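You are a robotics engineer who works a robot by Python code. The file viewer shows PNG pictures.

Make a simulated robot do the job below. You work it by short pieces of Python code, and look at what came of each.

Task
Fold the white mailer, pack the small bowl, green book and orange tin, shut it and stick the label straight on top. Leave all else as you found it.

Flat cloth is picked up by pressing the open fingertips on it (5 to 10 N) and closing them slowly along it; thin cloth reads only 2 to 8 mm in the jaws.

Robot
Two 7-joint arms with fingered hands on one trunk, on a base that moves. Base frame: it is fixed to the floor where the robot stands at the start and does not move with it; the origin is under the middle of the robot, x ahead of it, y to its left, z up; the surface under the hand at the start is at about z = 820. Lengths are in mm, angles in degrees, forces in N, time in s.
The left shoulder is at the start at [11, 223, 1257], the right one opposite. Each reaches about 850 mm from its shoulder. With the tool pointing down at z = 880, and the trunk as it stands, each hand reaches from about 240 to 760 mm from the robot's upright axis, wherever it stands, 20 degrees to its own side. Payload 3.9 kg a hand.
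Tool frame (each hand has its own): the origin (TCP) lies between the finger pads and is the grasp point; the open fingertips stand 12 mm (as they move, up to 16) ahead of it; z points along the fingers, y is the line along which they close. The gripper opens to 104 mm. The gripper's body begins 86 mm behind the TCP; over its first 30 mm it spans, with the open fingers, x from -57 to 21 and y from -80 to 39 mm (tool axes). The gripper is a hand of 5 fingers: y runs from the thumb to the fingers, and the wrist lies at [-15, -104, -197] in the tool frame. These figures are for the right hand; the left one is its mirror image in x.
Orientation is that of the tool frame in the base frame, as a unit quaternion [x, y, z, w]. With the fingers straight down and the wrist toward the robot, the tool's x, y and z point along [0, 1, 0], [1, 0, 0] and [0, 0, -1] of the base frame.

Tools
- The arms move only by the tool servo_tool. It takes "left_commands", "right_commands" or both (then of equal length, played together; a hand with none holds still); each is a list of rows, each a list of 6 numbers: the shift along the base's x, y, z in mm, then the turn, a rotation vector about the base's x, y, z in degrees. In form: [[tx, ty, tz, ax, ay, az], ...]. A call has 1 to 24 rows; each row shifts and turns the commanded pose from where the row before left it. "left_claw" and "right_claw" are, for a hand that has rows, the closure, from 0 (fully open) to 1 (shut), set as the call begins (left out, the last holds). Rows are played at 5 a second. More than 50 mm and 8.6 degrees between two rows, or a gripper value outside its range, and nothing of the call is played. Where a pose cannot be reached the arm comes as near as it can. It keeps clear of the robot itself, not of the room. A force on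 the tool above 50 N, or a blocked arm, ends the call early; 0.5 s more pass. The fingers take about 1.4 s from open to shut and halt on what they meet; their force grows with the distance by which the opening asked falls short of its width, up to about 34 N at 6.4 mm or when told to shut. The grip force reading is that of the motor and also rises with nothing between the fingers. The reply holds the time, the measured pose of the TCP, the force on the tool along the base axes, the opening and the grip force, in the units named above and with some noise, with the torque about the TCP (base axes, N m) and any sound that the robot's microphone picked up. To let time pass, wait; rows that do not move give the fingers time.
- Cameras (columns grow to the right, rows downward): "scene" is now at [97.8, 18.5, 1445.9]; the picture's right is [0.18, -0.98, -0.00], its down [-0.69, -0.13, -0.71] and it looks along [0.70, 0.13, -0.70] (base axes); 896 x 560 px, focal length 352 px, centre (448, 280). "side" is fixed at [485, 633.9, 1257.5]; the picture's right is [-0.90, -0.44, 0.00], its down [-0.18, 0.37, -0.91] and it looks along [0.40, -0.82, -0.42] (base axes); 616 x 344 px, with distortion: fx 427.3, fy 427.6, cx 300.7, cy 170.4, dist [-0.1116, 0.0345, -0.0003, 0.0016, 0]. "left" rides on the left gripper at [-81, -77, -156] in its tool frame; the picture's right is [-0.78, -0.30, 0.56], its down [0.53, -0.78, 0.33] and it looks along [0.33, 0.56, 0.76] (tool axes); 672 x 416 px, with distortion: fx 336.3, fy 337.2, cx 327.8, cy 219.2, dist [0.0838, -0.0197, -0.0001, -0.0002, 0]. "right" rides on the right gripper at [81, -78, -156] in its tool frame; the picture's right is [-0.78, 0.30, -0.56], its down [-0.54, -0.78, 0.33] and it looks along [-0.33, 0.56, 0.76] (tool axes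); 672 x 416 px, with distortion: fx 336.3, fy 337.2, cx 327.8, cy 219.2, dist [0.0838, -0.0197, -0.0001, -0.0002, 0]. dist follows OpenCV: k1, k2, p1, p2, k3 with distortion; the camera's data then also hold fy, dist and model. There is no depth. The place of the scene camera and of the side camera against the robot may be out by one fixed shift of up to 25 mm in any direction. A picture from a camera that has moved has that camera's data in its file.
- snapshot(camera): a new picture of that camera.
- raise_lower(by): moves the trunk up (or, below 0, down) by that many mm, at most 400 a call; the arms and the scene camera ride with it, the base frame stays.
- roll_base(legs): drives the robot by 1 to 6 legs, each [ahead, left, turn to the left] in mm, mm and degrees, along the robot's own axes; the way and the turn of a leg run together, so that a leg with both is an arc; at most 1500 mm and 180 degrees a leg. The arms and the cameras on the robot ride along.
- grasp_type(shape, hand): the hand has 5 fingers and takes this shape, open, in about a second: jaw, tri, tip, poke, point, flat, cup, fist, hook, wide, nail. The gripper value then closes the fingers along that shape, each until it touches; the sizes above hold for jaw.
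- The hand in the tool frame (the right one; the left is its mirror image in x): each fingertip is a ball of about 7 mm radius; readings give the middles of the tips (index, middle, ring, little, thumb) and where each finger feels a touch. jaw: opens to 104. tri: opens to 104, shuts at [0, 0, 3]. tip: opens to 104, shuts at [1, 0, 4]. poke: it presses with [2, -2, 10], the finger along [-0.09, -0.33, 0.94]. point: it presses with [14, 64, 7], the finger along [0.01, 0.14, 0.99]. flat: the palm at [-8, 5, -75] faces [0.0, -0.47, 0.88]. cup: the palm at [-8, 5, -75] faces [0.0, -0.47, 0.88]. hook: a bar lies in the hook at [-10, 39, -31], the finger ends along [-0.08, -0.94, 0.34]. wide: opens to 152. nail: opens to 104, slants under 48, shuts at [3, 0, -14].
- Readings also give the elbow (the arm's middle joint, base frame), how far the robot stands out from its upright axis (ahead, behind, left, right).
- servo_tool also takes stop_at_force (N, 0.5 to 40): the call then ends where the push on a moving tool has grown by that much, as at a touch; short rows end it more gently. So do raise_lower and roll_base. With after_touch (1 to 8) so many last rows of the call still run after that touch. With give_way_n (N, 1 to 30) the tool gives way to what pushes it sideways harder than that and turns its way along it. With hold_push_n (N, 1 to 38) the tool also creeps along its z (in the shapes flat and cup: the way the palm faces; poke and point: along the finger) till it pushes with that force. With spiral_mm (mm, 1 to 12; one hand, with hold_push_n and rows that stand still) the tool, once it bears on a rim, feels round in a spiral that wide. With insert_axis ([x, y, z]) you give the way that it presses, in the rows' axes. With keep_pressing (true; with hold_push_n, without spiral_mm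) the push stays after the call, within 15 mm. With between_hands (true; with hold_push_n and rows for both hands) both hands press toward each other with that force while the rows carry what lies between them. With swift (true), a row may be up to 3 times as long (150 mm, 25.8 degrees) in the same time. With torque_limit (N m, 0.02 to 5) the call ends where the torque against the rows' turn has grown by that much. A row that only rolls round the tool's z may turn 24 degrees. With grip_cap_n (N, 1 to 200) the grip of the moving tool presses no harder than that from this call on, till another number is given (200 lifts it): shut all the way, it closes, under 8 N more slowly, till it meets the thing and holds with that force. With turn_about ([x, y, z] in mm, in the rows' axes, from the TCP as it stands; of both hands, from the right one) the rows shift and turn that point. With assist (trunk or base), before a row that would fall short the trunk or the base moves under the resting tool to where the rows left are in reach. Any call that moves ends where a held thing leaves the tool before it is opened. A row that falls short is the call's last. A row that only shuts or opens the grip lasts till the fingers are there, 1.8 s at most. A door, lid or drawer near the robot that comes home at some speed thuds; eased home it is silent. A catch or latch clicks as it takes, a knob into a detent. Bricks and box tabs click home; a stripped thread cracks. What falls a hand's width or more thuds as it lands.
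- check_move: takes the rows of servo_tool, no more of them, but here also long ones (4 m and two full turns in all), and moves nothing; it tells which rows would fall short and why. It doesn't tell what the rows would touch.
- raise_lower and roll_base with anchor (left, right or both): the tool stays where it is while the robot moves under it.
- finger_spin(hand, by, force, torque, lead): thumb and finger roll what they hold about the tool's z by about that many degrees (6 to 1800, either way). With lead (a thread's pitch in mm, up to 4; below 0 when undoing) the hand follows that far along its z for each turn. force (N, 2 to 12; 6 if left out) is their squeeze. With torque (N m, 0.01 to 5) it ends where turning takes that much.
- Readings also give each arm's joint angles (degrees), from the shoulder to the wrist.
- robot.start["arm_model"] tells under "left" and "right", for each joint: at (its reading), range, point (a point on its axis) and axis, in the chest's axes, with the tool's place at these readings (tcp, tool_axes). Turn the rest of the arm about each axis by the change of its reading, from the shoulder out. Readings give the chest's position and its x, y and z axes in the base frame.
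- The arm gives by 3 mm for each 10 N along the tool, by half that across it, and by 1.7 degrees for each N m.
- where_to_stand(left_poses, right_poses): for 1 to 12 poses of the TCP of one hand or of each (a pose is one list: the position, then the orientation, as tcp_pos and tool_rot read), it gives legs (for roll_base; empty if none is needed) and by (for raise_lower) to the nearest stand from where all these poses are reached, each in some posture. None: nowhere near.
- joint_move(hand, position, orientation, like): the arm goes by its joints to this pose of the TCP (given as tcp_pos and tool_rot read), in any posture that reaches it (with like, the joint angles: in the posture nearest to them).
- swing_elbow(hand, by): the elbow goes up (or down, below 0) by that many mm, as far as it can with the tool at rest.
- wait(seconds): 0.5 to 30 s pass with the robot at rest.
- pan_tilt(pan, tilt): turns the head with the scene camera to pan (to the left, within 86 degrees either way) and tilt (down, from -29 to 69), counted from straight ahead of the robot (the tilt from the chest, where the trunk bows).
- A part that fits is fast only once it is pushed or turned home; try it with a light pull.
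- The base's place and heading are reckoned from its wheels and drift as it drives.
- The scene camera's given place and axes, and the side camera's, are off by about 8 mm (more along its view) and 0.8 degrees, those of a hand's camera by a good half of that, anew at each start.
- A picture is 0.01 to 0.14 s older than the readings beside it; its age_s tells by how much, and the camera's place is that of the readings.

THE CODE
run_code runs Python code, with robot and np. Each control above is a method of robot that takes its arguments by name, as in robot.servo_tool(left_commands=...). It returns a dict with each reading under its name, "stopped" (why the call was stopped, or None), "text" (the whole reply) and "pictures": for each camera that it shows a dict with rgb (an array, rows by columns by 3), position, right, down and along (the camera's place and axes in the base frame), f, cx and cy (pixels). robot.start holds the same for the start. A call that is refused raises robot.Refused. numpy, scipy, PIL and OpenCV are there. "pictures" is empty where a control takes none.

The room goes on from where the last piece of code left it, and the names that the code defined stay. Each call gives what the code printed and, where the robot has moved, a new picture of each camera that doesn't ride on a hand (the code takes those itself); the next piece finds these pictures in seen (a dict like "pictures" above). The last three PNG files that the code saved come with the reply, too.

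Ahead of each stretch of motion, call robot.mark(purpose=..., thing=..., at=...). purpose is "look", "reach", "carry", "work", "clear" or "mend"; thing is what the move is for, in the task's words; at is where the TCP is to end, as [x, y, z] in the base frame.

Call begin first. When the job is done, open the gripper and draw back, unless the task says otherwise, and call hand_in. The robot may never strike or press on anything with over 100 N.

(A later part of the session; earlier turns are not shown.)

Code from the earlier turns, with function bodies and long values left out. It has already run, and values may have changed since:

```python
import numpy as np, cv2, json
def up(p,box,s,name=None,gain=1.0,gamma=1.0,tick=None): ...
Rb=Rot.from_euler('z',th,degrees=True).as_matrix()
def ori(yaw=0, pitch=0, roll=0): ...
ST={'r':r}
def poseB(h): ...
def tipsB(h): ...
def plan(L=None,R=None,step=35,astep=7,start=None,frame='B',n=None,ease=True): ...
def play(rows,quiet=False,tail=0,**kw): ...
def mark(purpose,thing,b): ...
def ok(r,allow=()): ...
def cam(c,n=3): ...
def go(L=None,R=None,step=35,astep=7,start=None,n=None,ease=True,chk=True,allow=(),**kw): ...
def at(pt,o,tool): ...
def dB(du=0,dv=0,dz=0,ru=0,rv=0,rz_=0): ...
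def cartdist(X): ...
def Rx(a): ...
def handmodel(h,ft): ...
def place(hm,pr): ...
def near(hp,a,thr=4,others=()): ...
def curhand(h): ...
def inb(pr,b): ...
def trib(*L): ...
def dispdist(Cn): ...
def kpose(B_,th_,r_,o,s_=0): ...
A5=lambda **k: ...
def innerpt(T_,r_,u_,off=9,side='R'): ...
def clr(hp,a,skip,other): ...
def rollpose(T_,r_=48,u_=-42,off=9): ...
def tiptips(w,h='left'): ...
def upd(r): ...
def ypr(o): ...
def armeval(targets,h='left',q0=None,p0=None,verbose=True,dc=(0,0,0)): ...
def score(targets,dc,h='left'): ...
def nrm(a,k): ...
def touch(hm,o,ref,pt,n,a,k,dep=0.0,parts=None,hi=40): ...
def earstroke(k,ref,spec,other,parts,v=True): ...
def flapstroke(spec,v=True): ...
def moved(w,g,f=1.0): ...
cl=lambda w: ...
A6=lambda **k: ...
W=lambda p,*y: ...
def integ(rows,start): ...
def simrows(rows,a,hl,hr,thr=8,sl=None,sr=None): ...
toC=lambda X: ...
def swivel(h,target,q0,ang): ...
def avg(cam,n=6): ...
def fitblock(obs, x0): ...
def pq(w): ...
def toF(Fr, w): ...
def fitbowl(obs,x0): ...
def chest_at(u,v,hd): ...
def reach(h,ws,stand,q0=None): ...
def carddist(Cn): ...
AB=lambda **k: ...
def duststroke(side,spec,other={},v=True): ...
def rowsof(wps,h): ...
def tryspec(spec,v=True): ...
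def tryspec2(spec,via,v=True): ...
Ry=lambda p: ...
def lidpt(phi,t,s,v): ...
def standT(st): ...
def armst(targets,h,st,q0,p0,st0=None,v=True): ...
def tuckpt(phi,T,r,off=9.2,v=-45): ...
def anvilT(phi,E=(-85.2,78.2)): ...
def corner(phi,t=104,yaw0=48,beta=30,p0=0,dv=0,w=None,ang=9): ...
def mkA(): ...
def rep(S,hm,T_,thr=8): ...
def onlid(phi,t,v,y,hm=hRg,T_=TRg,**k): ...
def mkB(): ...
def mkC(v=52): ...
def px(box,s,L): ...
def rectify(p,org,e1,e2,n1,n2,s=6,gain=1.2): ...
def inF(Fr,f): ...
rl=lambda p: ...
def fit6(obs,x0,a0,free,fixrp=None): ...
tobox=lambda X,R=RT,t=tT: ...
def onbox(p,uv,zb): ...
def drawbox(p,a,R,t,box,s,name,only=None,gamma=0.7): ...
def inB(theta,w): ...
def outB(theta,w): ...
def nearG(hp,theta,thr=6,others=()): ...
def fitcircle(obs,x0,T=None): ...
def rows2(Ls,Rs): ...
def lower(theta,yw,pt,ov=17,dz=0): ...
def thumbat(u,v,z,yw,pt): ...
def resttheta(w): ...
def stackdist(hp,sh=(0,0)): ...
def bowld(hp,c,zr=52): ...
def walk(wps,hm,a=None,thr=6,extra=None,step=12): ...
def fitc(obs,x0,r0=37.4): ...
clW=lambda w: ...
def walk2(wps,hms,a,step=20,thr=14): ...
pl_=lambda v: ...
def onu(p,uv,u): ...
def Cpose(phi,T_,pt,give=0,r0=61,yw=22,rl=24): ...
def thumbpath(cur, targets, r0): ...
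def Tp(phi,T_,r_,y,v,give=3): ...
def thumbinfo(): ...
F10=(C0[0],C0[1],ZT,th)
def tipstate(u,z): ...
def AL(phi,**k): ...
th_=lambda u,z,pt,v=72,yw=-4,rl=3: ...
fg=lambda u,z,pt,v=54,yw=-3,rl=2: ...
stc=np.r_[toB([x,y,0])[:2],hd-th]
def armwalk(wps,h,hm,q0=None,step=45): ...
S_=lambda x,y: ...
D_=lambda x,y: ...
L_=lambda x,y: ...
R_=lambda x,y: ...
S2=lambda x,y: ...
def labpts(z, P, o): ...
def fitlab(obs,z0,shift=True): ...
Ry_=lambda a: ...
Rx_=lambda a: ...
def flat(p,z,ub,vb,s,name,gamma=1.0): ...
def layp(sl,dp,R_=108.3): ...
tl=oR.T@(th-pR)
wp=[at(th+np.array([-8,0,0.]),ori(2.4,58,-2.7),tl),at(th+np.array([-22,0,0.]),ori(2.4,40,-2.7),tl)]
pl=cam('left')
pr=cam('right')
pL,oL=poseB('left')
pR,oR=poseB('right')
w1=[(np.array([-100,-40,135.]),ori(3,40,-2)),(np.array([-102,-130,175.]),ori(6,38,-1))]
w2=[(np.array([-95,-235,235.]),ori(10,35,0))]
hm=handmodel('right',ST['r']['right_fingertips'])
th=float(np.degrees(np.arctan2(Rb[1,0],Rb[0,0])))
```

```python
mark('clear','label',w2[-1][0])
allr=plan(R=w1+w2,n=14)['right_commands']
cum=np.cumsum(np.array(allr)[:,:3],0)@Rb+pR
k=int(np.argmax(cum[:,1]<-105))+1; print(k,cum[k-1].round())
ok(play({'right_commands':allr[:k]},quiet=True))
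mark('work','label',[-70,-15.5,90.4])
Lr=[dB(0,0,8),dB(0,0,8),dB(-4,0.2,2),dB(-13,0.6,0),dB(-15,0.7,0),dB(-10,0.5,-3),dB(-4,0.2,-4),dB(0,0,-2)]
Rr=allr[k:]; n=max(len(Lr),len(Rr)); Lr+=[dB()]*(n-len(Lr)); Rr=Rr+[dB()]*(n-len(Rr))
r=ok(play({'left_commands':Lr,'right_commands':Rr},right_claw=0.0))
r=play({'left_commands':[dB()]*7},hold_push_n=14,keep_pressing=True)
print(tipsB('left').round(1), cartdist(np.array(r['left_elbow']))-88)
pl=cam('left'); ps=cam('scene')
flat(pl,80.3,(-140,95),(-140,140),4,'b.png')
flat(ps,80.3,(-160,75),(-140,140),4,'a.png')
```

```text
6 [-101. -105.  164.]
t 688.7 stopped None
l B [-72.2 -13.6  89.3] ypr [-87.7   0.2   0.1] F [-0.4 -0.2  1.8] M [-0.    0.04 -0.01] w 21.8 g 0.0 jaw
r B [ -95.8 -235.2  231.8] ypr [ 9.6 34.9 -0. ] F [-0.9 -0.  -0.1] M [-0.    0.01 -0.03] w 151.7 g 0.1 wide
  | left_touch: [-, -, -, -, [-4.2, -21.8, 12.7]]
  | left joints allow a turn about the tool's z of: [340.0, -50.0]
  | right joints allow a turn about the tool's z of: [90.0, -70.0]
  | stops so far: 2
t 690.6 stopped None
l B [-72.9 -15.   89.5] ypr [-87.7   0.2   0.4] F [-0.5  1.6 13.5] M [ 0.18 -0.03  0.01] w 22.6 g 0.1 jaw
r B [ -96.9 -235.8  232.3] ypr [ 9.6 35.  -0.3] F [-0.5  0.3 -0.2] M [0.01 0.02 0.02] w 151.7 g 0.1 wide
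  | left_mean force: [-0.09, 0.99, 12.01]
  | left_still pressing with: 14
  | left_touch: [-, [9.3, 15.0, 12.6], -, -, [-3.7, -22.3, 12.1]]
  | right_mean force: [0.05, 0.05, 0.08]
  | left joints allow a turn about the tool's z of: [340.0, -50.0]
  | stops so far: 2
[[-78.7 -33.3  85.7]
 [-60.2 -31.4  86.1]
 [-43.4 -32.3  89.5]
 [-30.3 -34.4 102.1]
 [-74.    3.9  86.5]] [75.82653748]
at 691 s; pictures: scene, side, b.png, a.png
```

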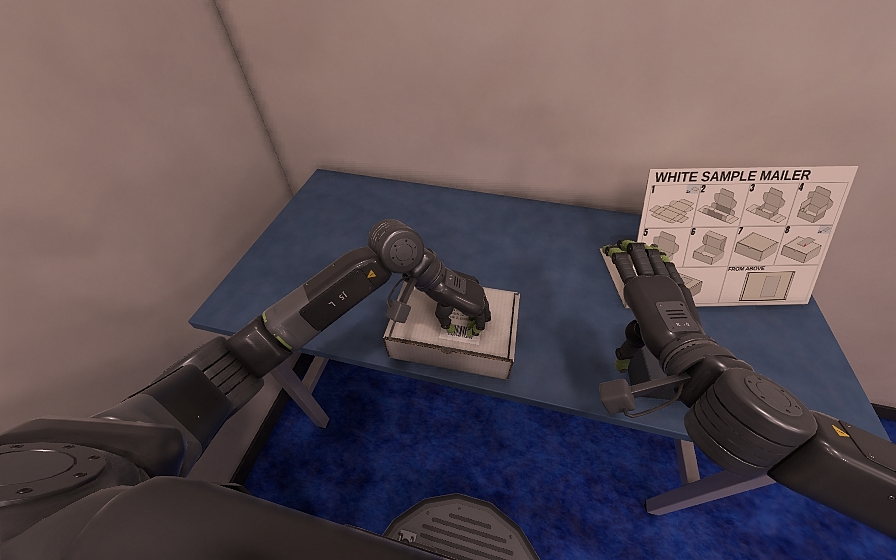

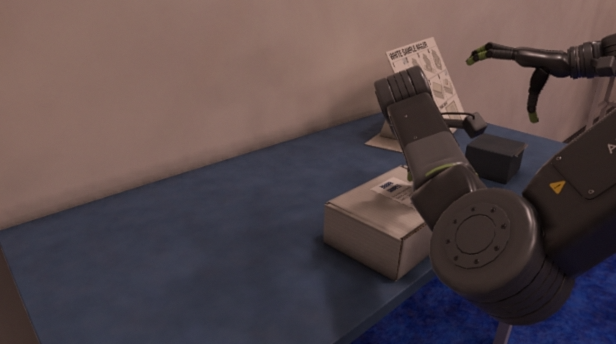

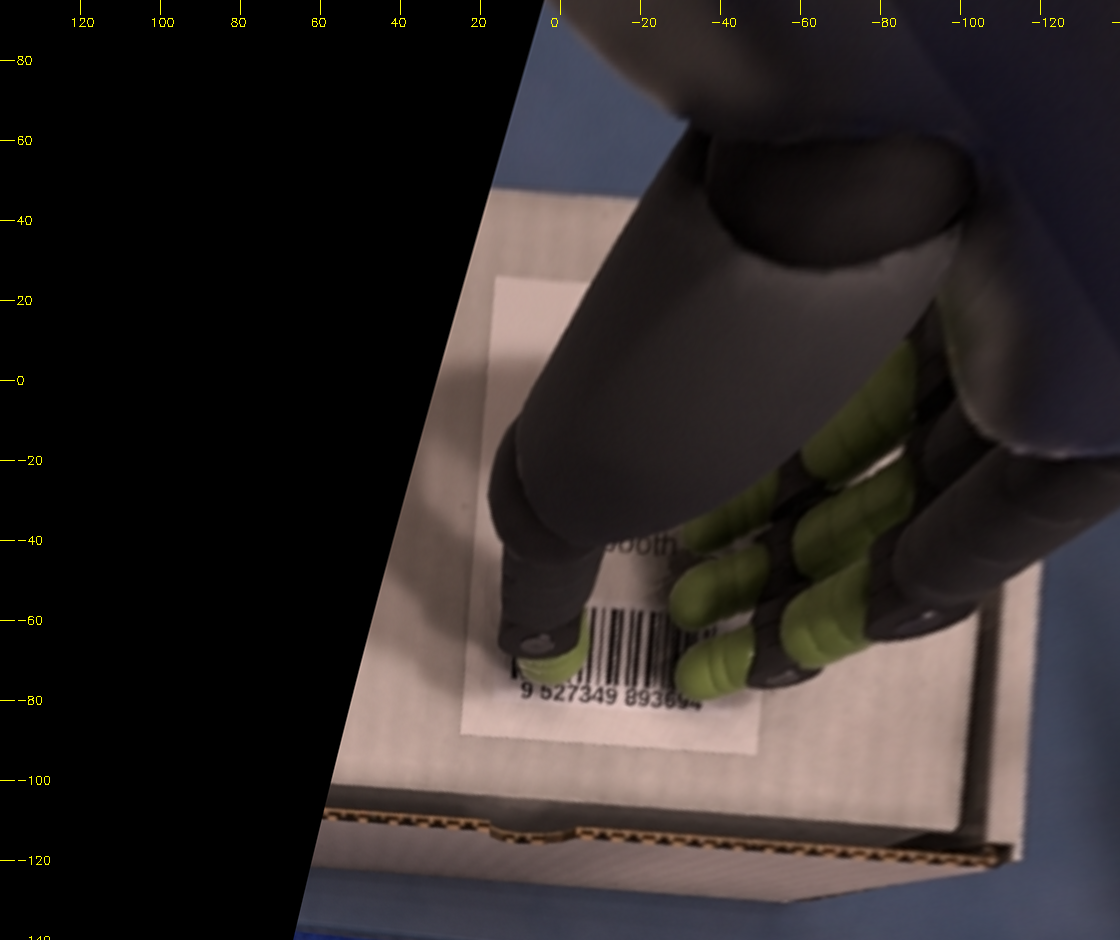

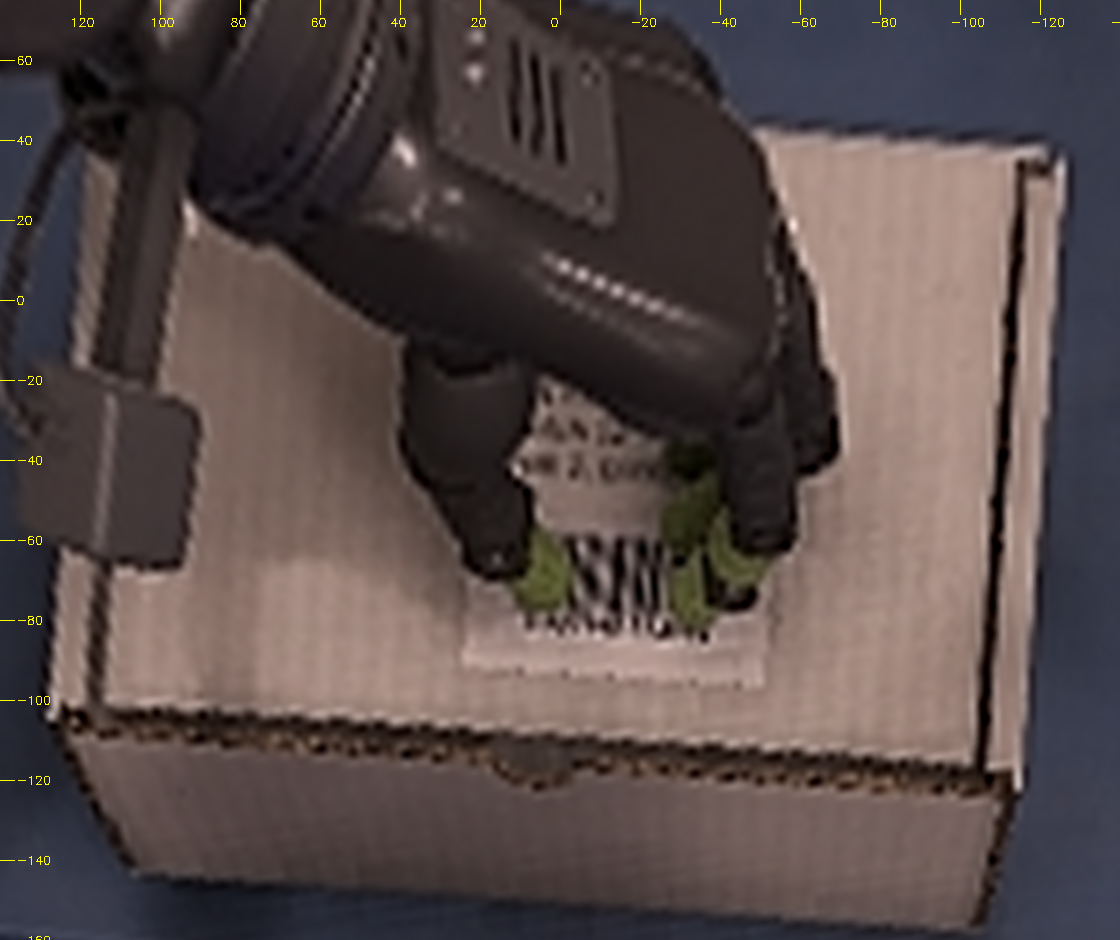

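```python
pL,oL=poseB('left')
mark('work','label',pL+np.array([86,-5,0]))
st_=[2,5,7,8,8,8,8,8,8,8,7,5,3,1]
r=play({'left_commands':[dB(s,-0.06*s,0) for s in st_]+[dB()]},hold_push_n=9,keep_pressing=True,left_claw=cl(38))
print(tipsB('left').round(1), cartdist(np.array(r['left_elbow']))-88)
pl=cam('left'); ps=cam('scene')
flat(pl,80.3,(-140,125),(-140,140),4,'b.png')
flat(ps,80.3,(-140,125),(-140,140),4,'a.png')
```

```text
t 694.0 stopped None
l B [ 11.5 -18.9  90.6] ypr [-87.8   0.4   0.2] F [-3.   0.3 10.2] M [ 0.02 -0.   -0.02] w 38.7 g 0.0 jaw
r B [ -96.8 -235.7  232.3] ypr [ 9.6 35.  -0.3] F [0.5 0.2 0. ] M [0.01 0.04 0.03] w 151.7 g 0.0 wide
  | left_still pressing with: 9
  | left_touch: [-, [8.5, 26.0, 12.3], -, -, [-3.0, -30.8, 12.0]]
  | left joints allow a turn about the tool's z of: [90.0, -50.0]
  | stops so far: 2
[[  6.1 -44.9  86.7]
 [ 23.5 -46.6  87.4]
 [ 40.7 -44.5  90.5]
 [ 54.6 -45.8 102.6]
 [ 11.5   8.8  87.7]] [139.06582935]
at 694 s; pictures: scene, side, b.png, a.png
```

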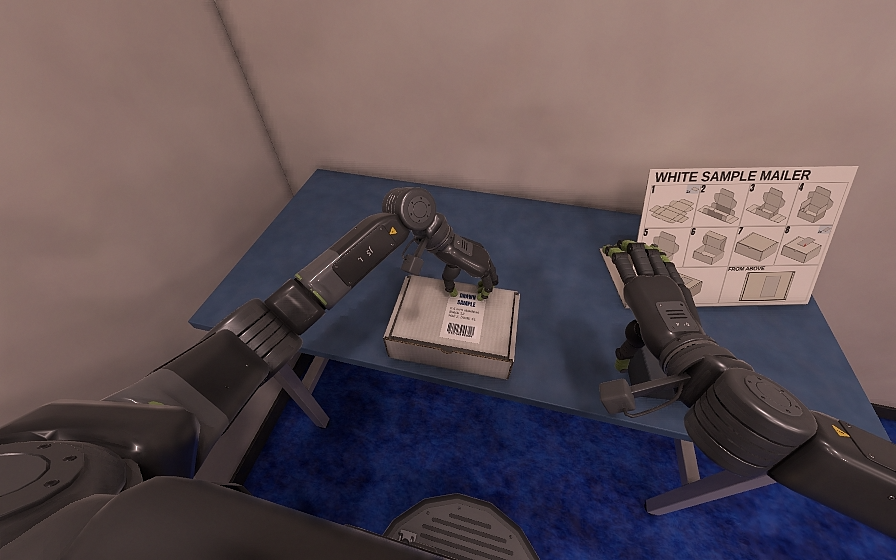

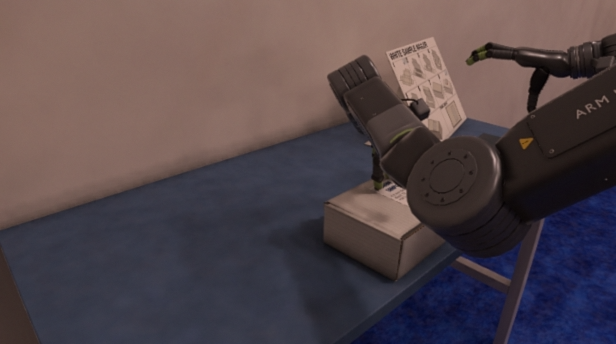

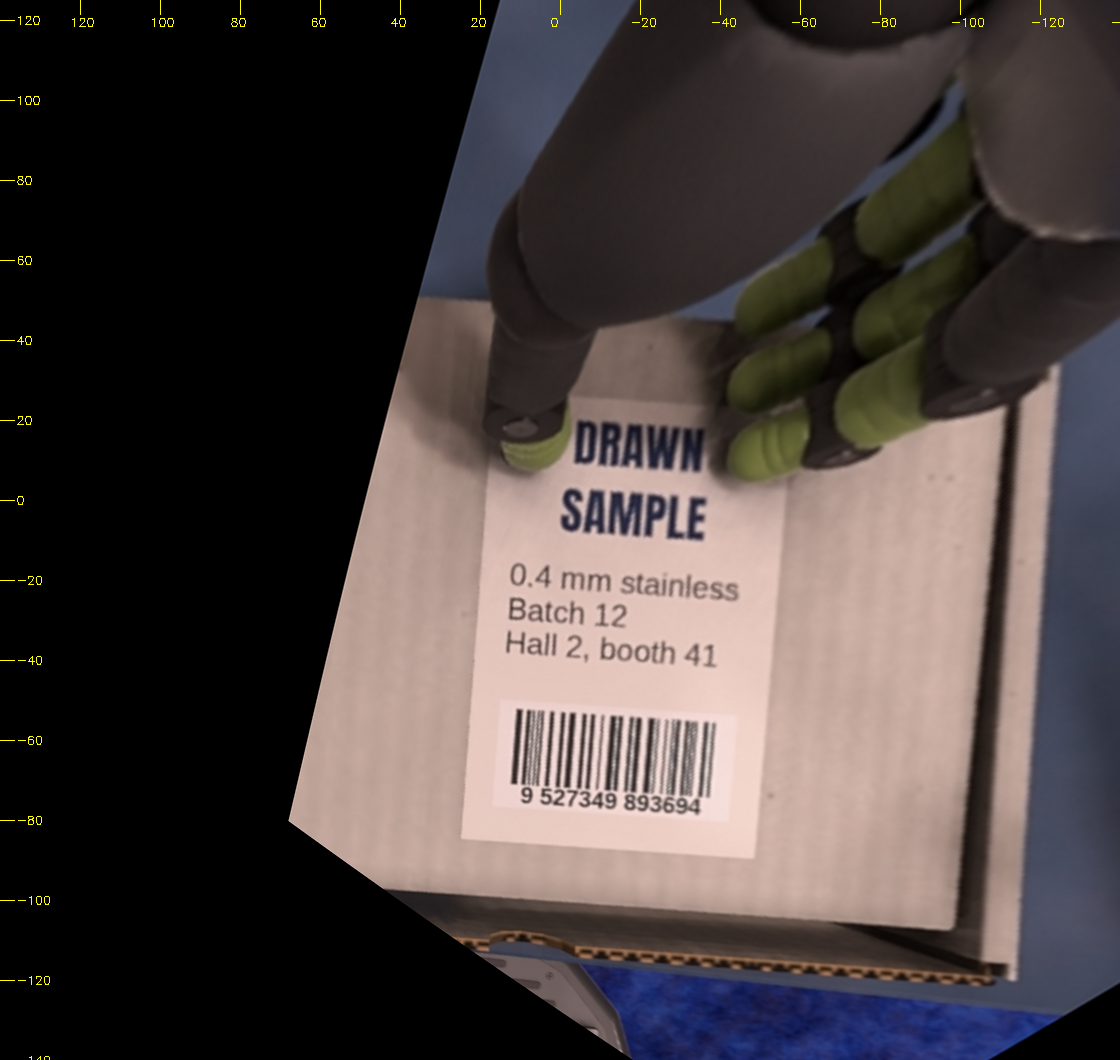

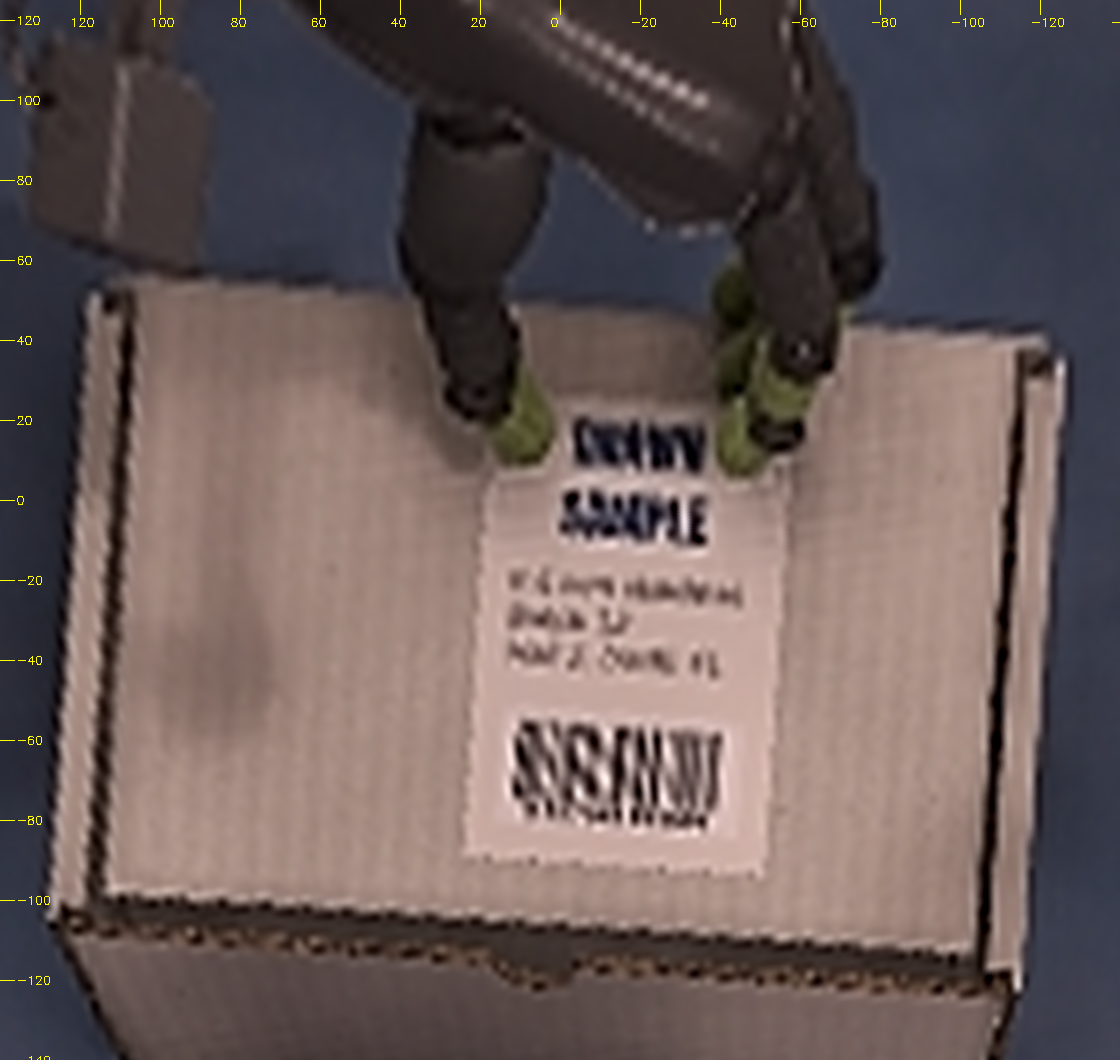

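```python
pL,oL=poseB('left')
wl=[(pL+np.array([0,0,35]),oL),(np.array([10,60,180.]),ori(-78,6,0)),(np.array([10,190,240.]),ori(-62,15,0))]
_=armst(wl,'left',stc,ST['r']['left_joint angles'],poseB('left'))
mark('clear','label',wl[-1][0])
rows=plan(L=wl,n=14)['left_commands']
c_=robot.check_move(left_commands=rows); print(c_['text'][:60])
assert 'every row is in reach' in c_['text']
cum=np.cumsum(np.array(rows)[:,2]); k=int(np.argmax(cum>18))+1; print(k,cum.round())
ok(play({'left_commands':rows[:k]},quiet=True))
r=ok(play({'left_commands':rows[k:]},left_claw=0.0))
print(cartdist(np.array(r['left_elbow']))-88)
pl=cam('left'); ps=cam('scene',6); pd=cam('side',6); pr=cam('right')
flat(ps,80.3,(-160,85),(-140,140),4,'a.png')
up(pl,(0,0,672,416),1.6,'b.png')
up(pd,(300,140,480,300),6,'c.png',gamma=0.8)
```

```text
[ 11. -19. 126.] [-88.   0.   0.] q [  47.   26.  -42.   81. -106.   78.  132.] err 0 cart 146 el [-217.  264.  263.] J6 [ 22.  88. 322.] axis 537
[ 10.  60. 180.] [-78.   6.   0.] q [ 46.  43. -39.  91. -94.  72. 139.] err 0 cart 146 el [-246.  349.  295.] J6 [ -1. 185. 365.] axis 550
[ 10. 190. 240.] [-62.  15.   0.] q [ 37.  66. -31.  97. -75.  59. 137.] err 0 cart 149 el [-326.  443.  356.] J6 [-48. 331. 404.] axis 593
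every row is in reach
left fingertips at the last pose, as n
2 [ 11.  32.  45.  57.  69.  81.  92. 101. 110. 118. 127. 136. 145. 149.]
t 698.0 stopped None
l B [ 11.3 191.3 236.3] ypr [-62.1  14.7  -0.4] F [-0.3 -0.1 -0.3] M [-0.02  0.04  0.03] w 96.6 g 0.1 jaw
r B [ -95.2 -234.5  233.2] ypr [ 9.5 34.8 -0.2] F [-0.4  0.6  0.3] M [-0.01 -0.03 -0.01] w 151.7 g 0.0 wide
  | left joints allow a turn about the tool's z of: [320.0, -60.0]
  | stops so far: 2
[110.25945875]
at 702 s; pictures: scene, side, a.png, b.png, c.png
```

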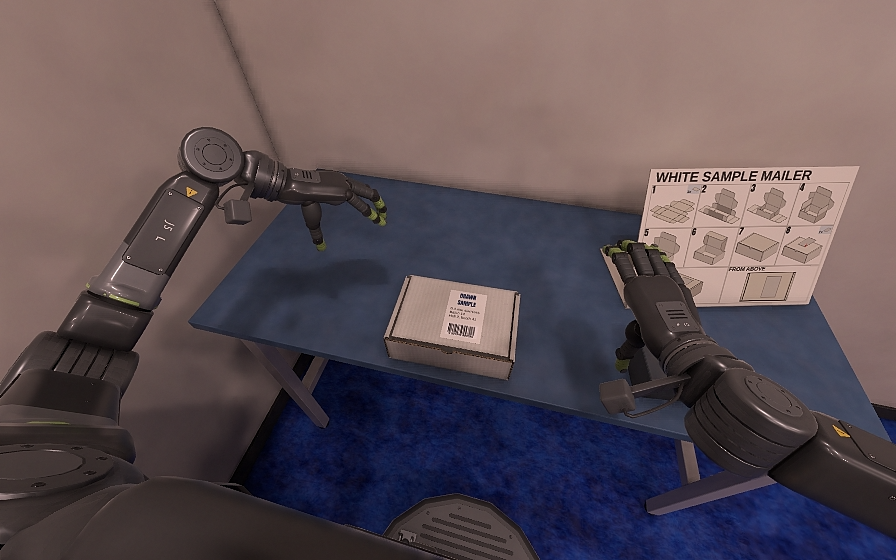

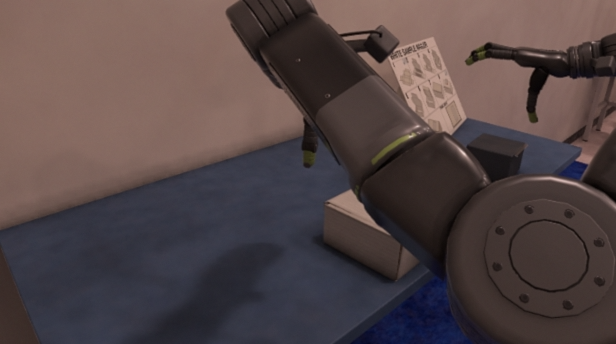

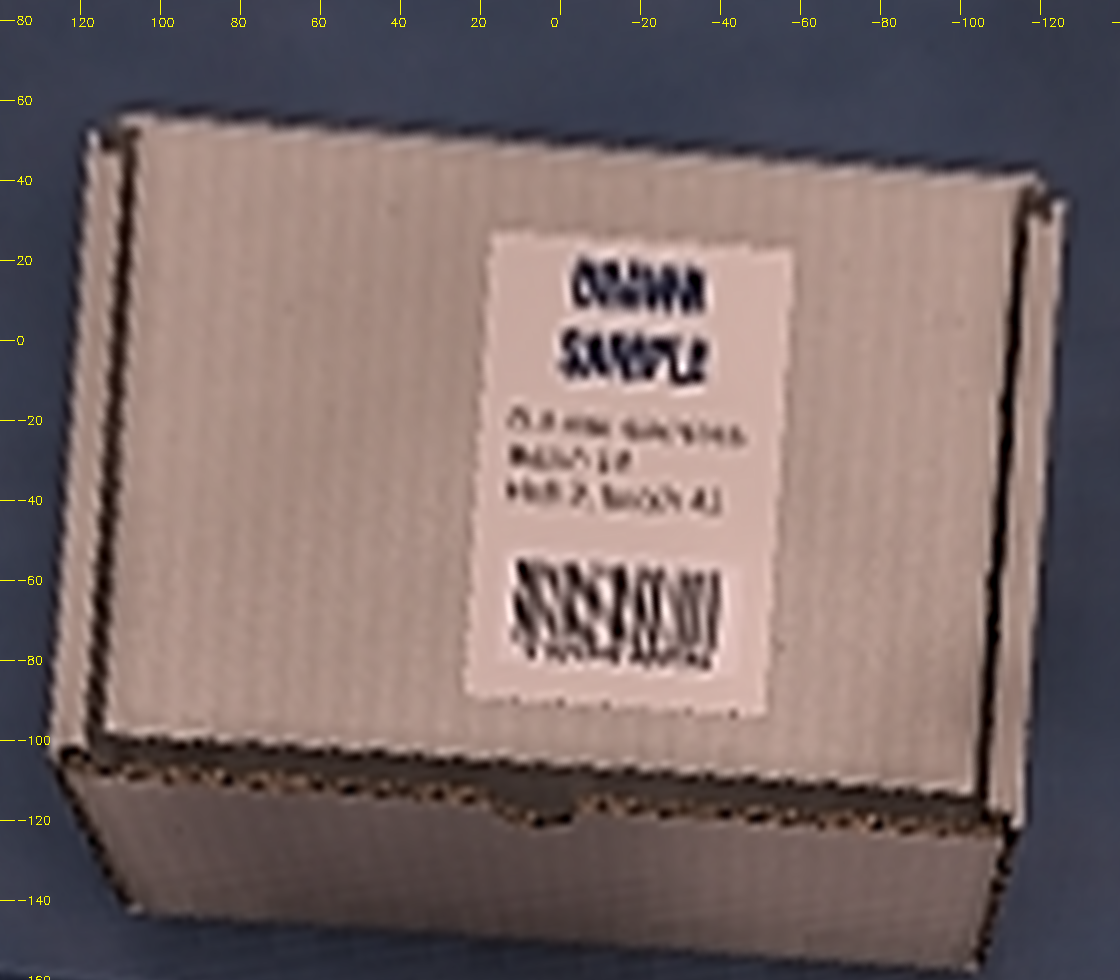

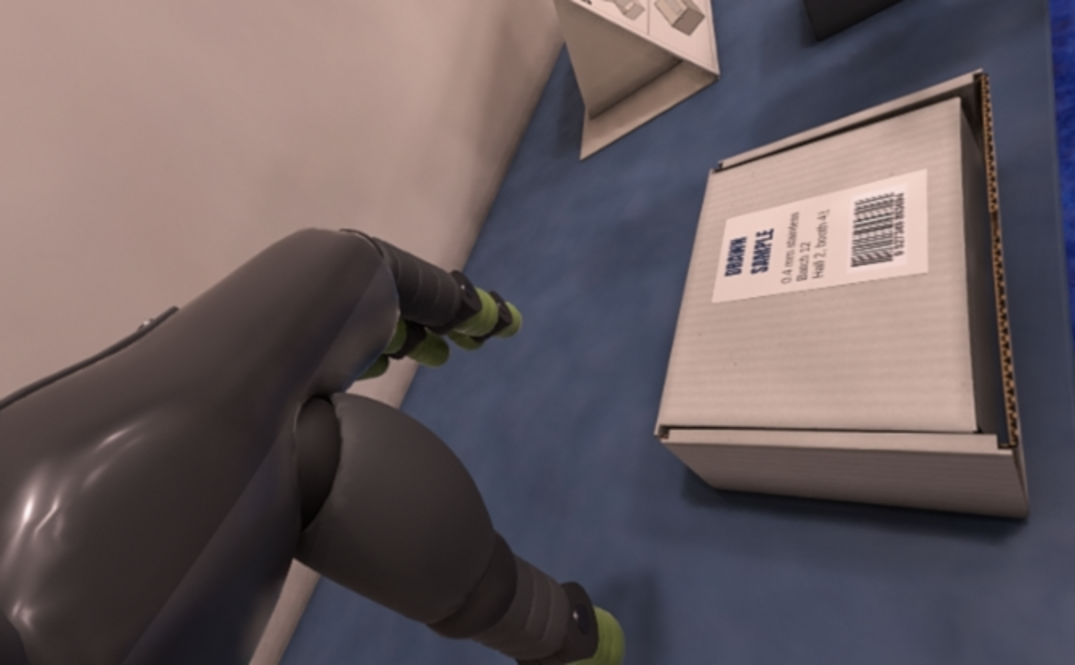

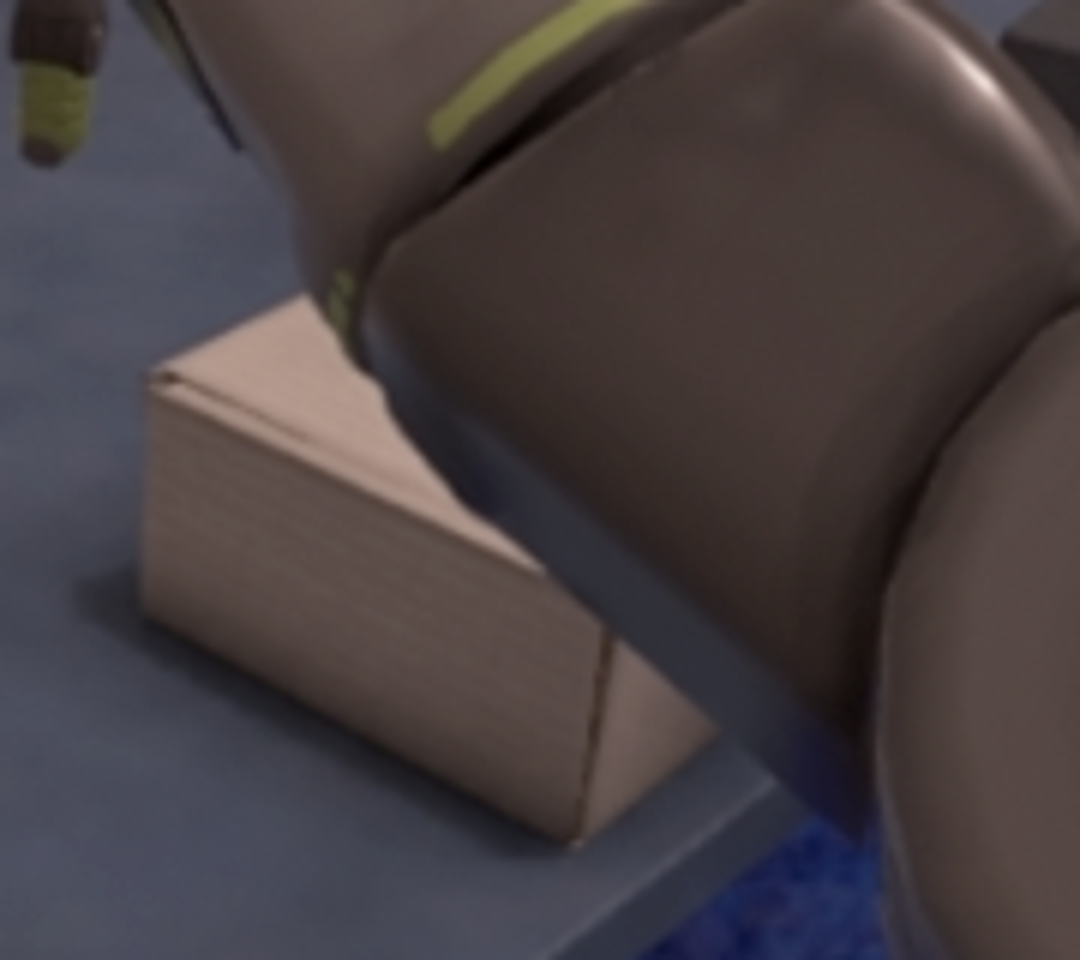

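```python
pl=cam('left',6); ps=cam('scene',8)
im=flat(pl,80.3,(-140,75),(-140,140),4,'a.png')
g=cv2.GaussianBlur(flat(pl,80.3,(-140,75),(-140,140),4,None).astype(np.float32).mean(2),(0,0),2)
def edge_v(v0,slope,u_rng,sign,w=5):
    P=[]
    for u in np.arange(*u_rng,1.0):
        y=int((75-u)*4); xc=int((140-(v0+slope*u))*4); seg=g[y-3:y+4,xc-4*w:xc+4*w].mean(0); d=sign*np.gradient(seg); P.append((u,140-(xc-4*w+d.argmax())/4))
    P=np.array(P); k=np.polyfit(P[:,0],P[:,1],1); res=P[:,1]-np.polyval(k,P[:,0]); m=abs(res)<max(0.6,np.median(abs(res))*2); k=np.polyfit(P[m,0],P[m,1],1)
    return round(float(np.degrees(np.arctan(k[0]))),2),round(float(k[1]),1)
print('label left',edge_v(19,-0.06,(-80,18),1),'label right',edge_v(-57,-0.06,(-85,15),-1),'lid right',edge_v(-110,-0.06,(-100,20),-1))
up(pl,(380,20,672,350),3.2,'b.png',gamma=0.85)
up(cam('right'),(0,0,672,416),1.5,'c.png')
```

```text
label left (-5.25, 17.0) label right (-5.72, -59.5) lid right (-6.24, -113.5)
at 709 s; pictures: a.png, b.png, c.png
```

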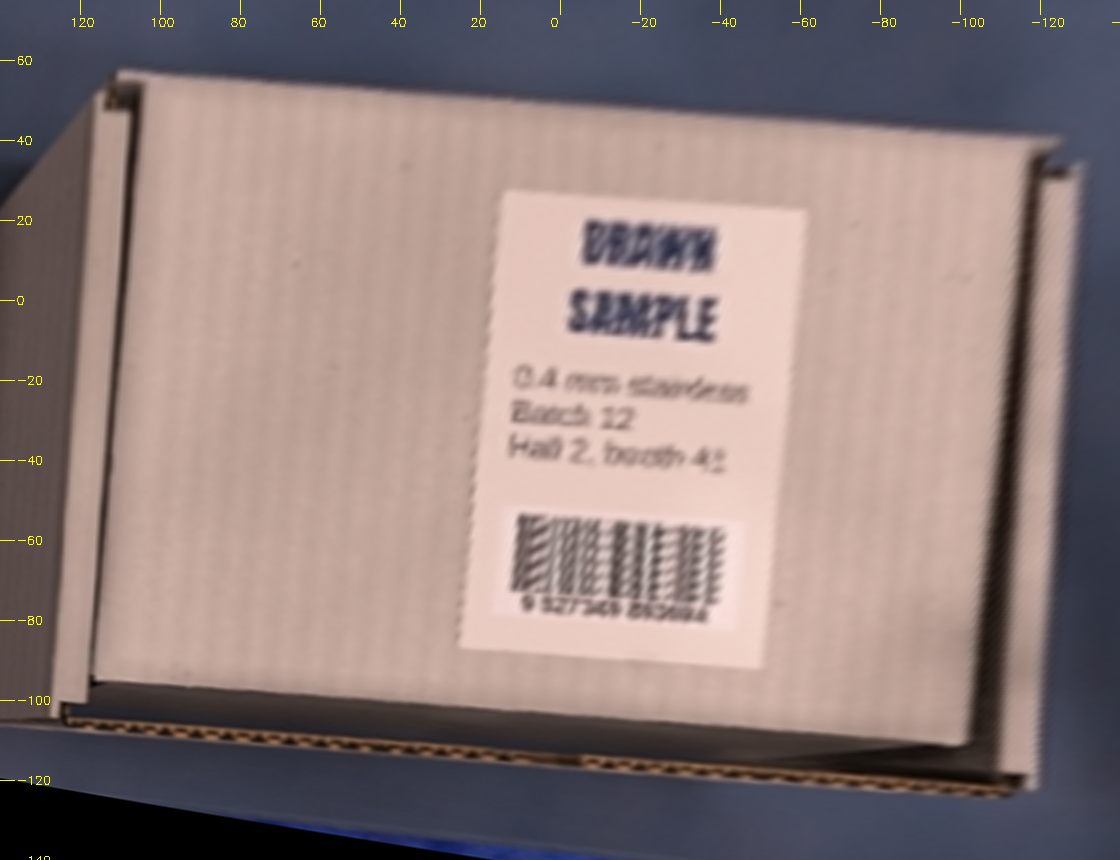

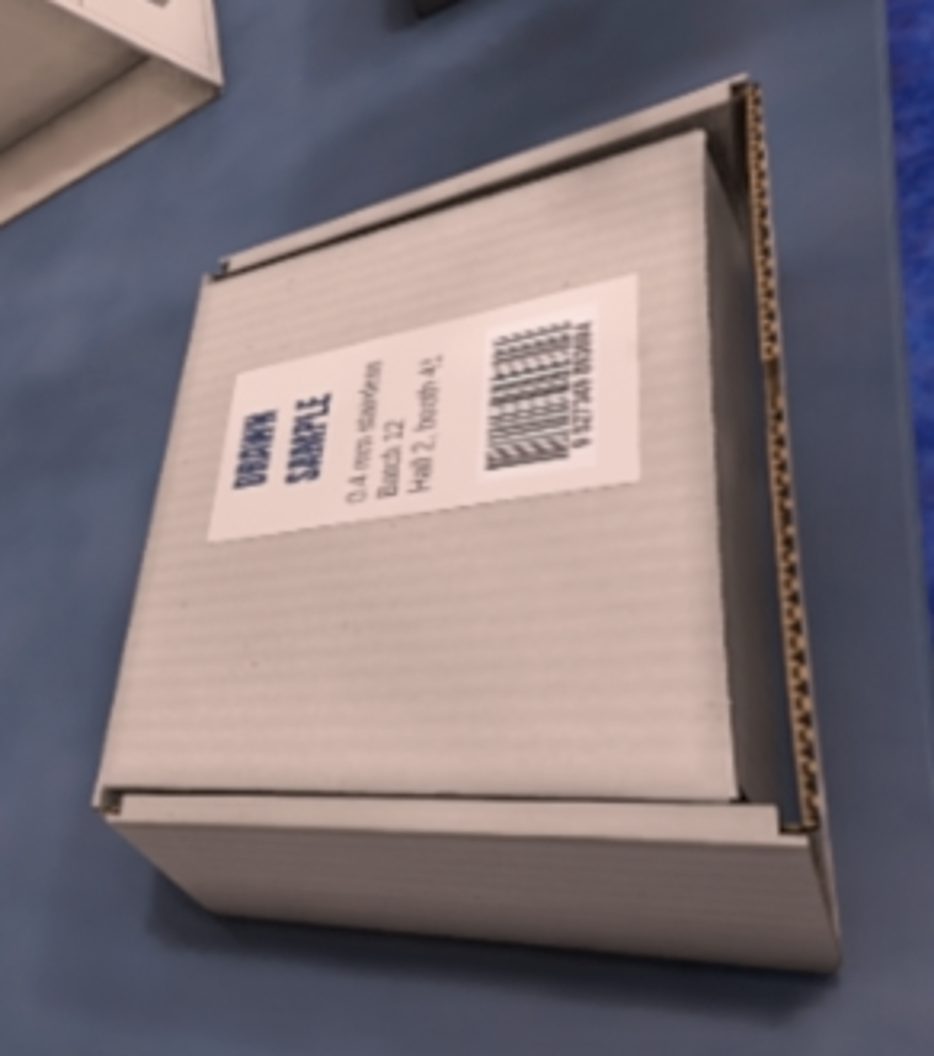

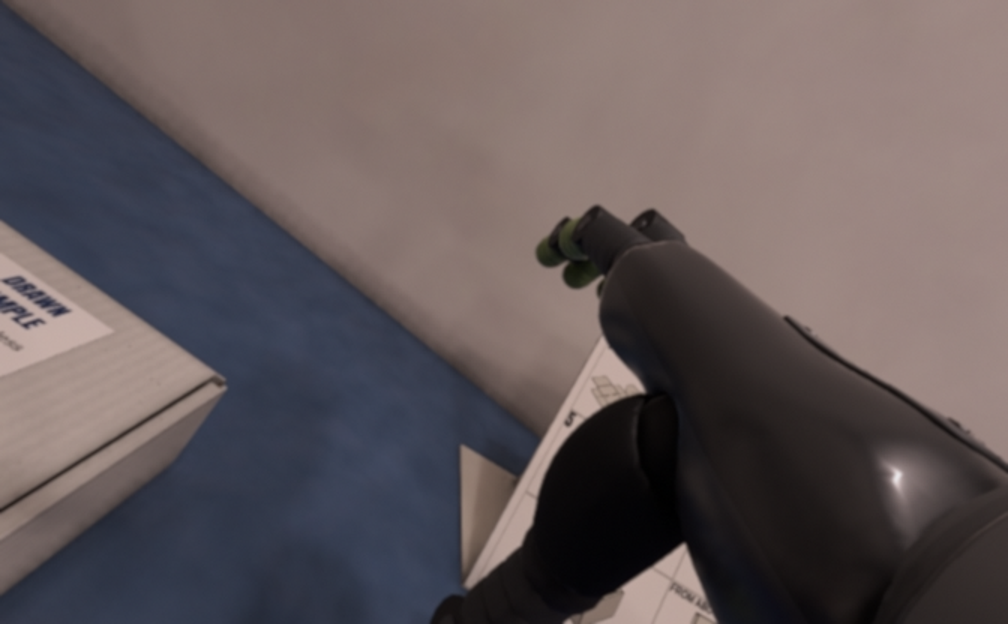

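Request:
hand_in()

```text
Handed in.
```

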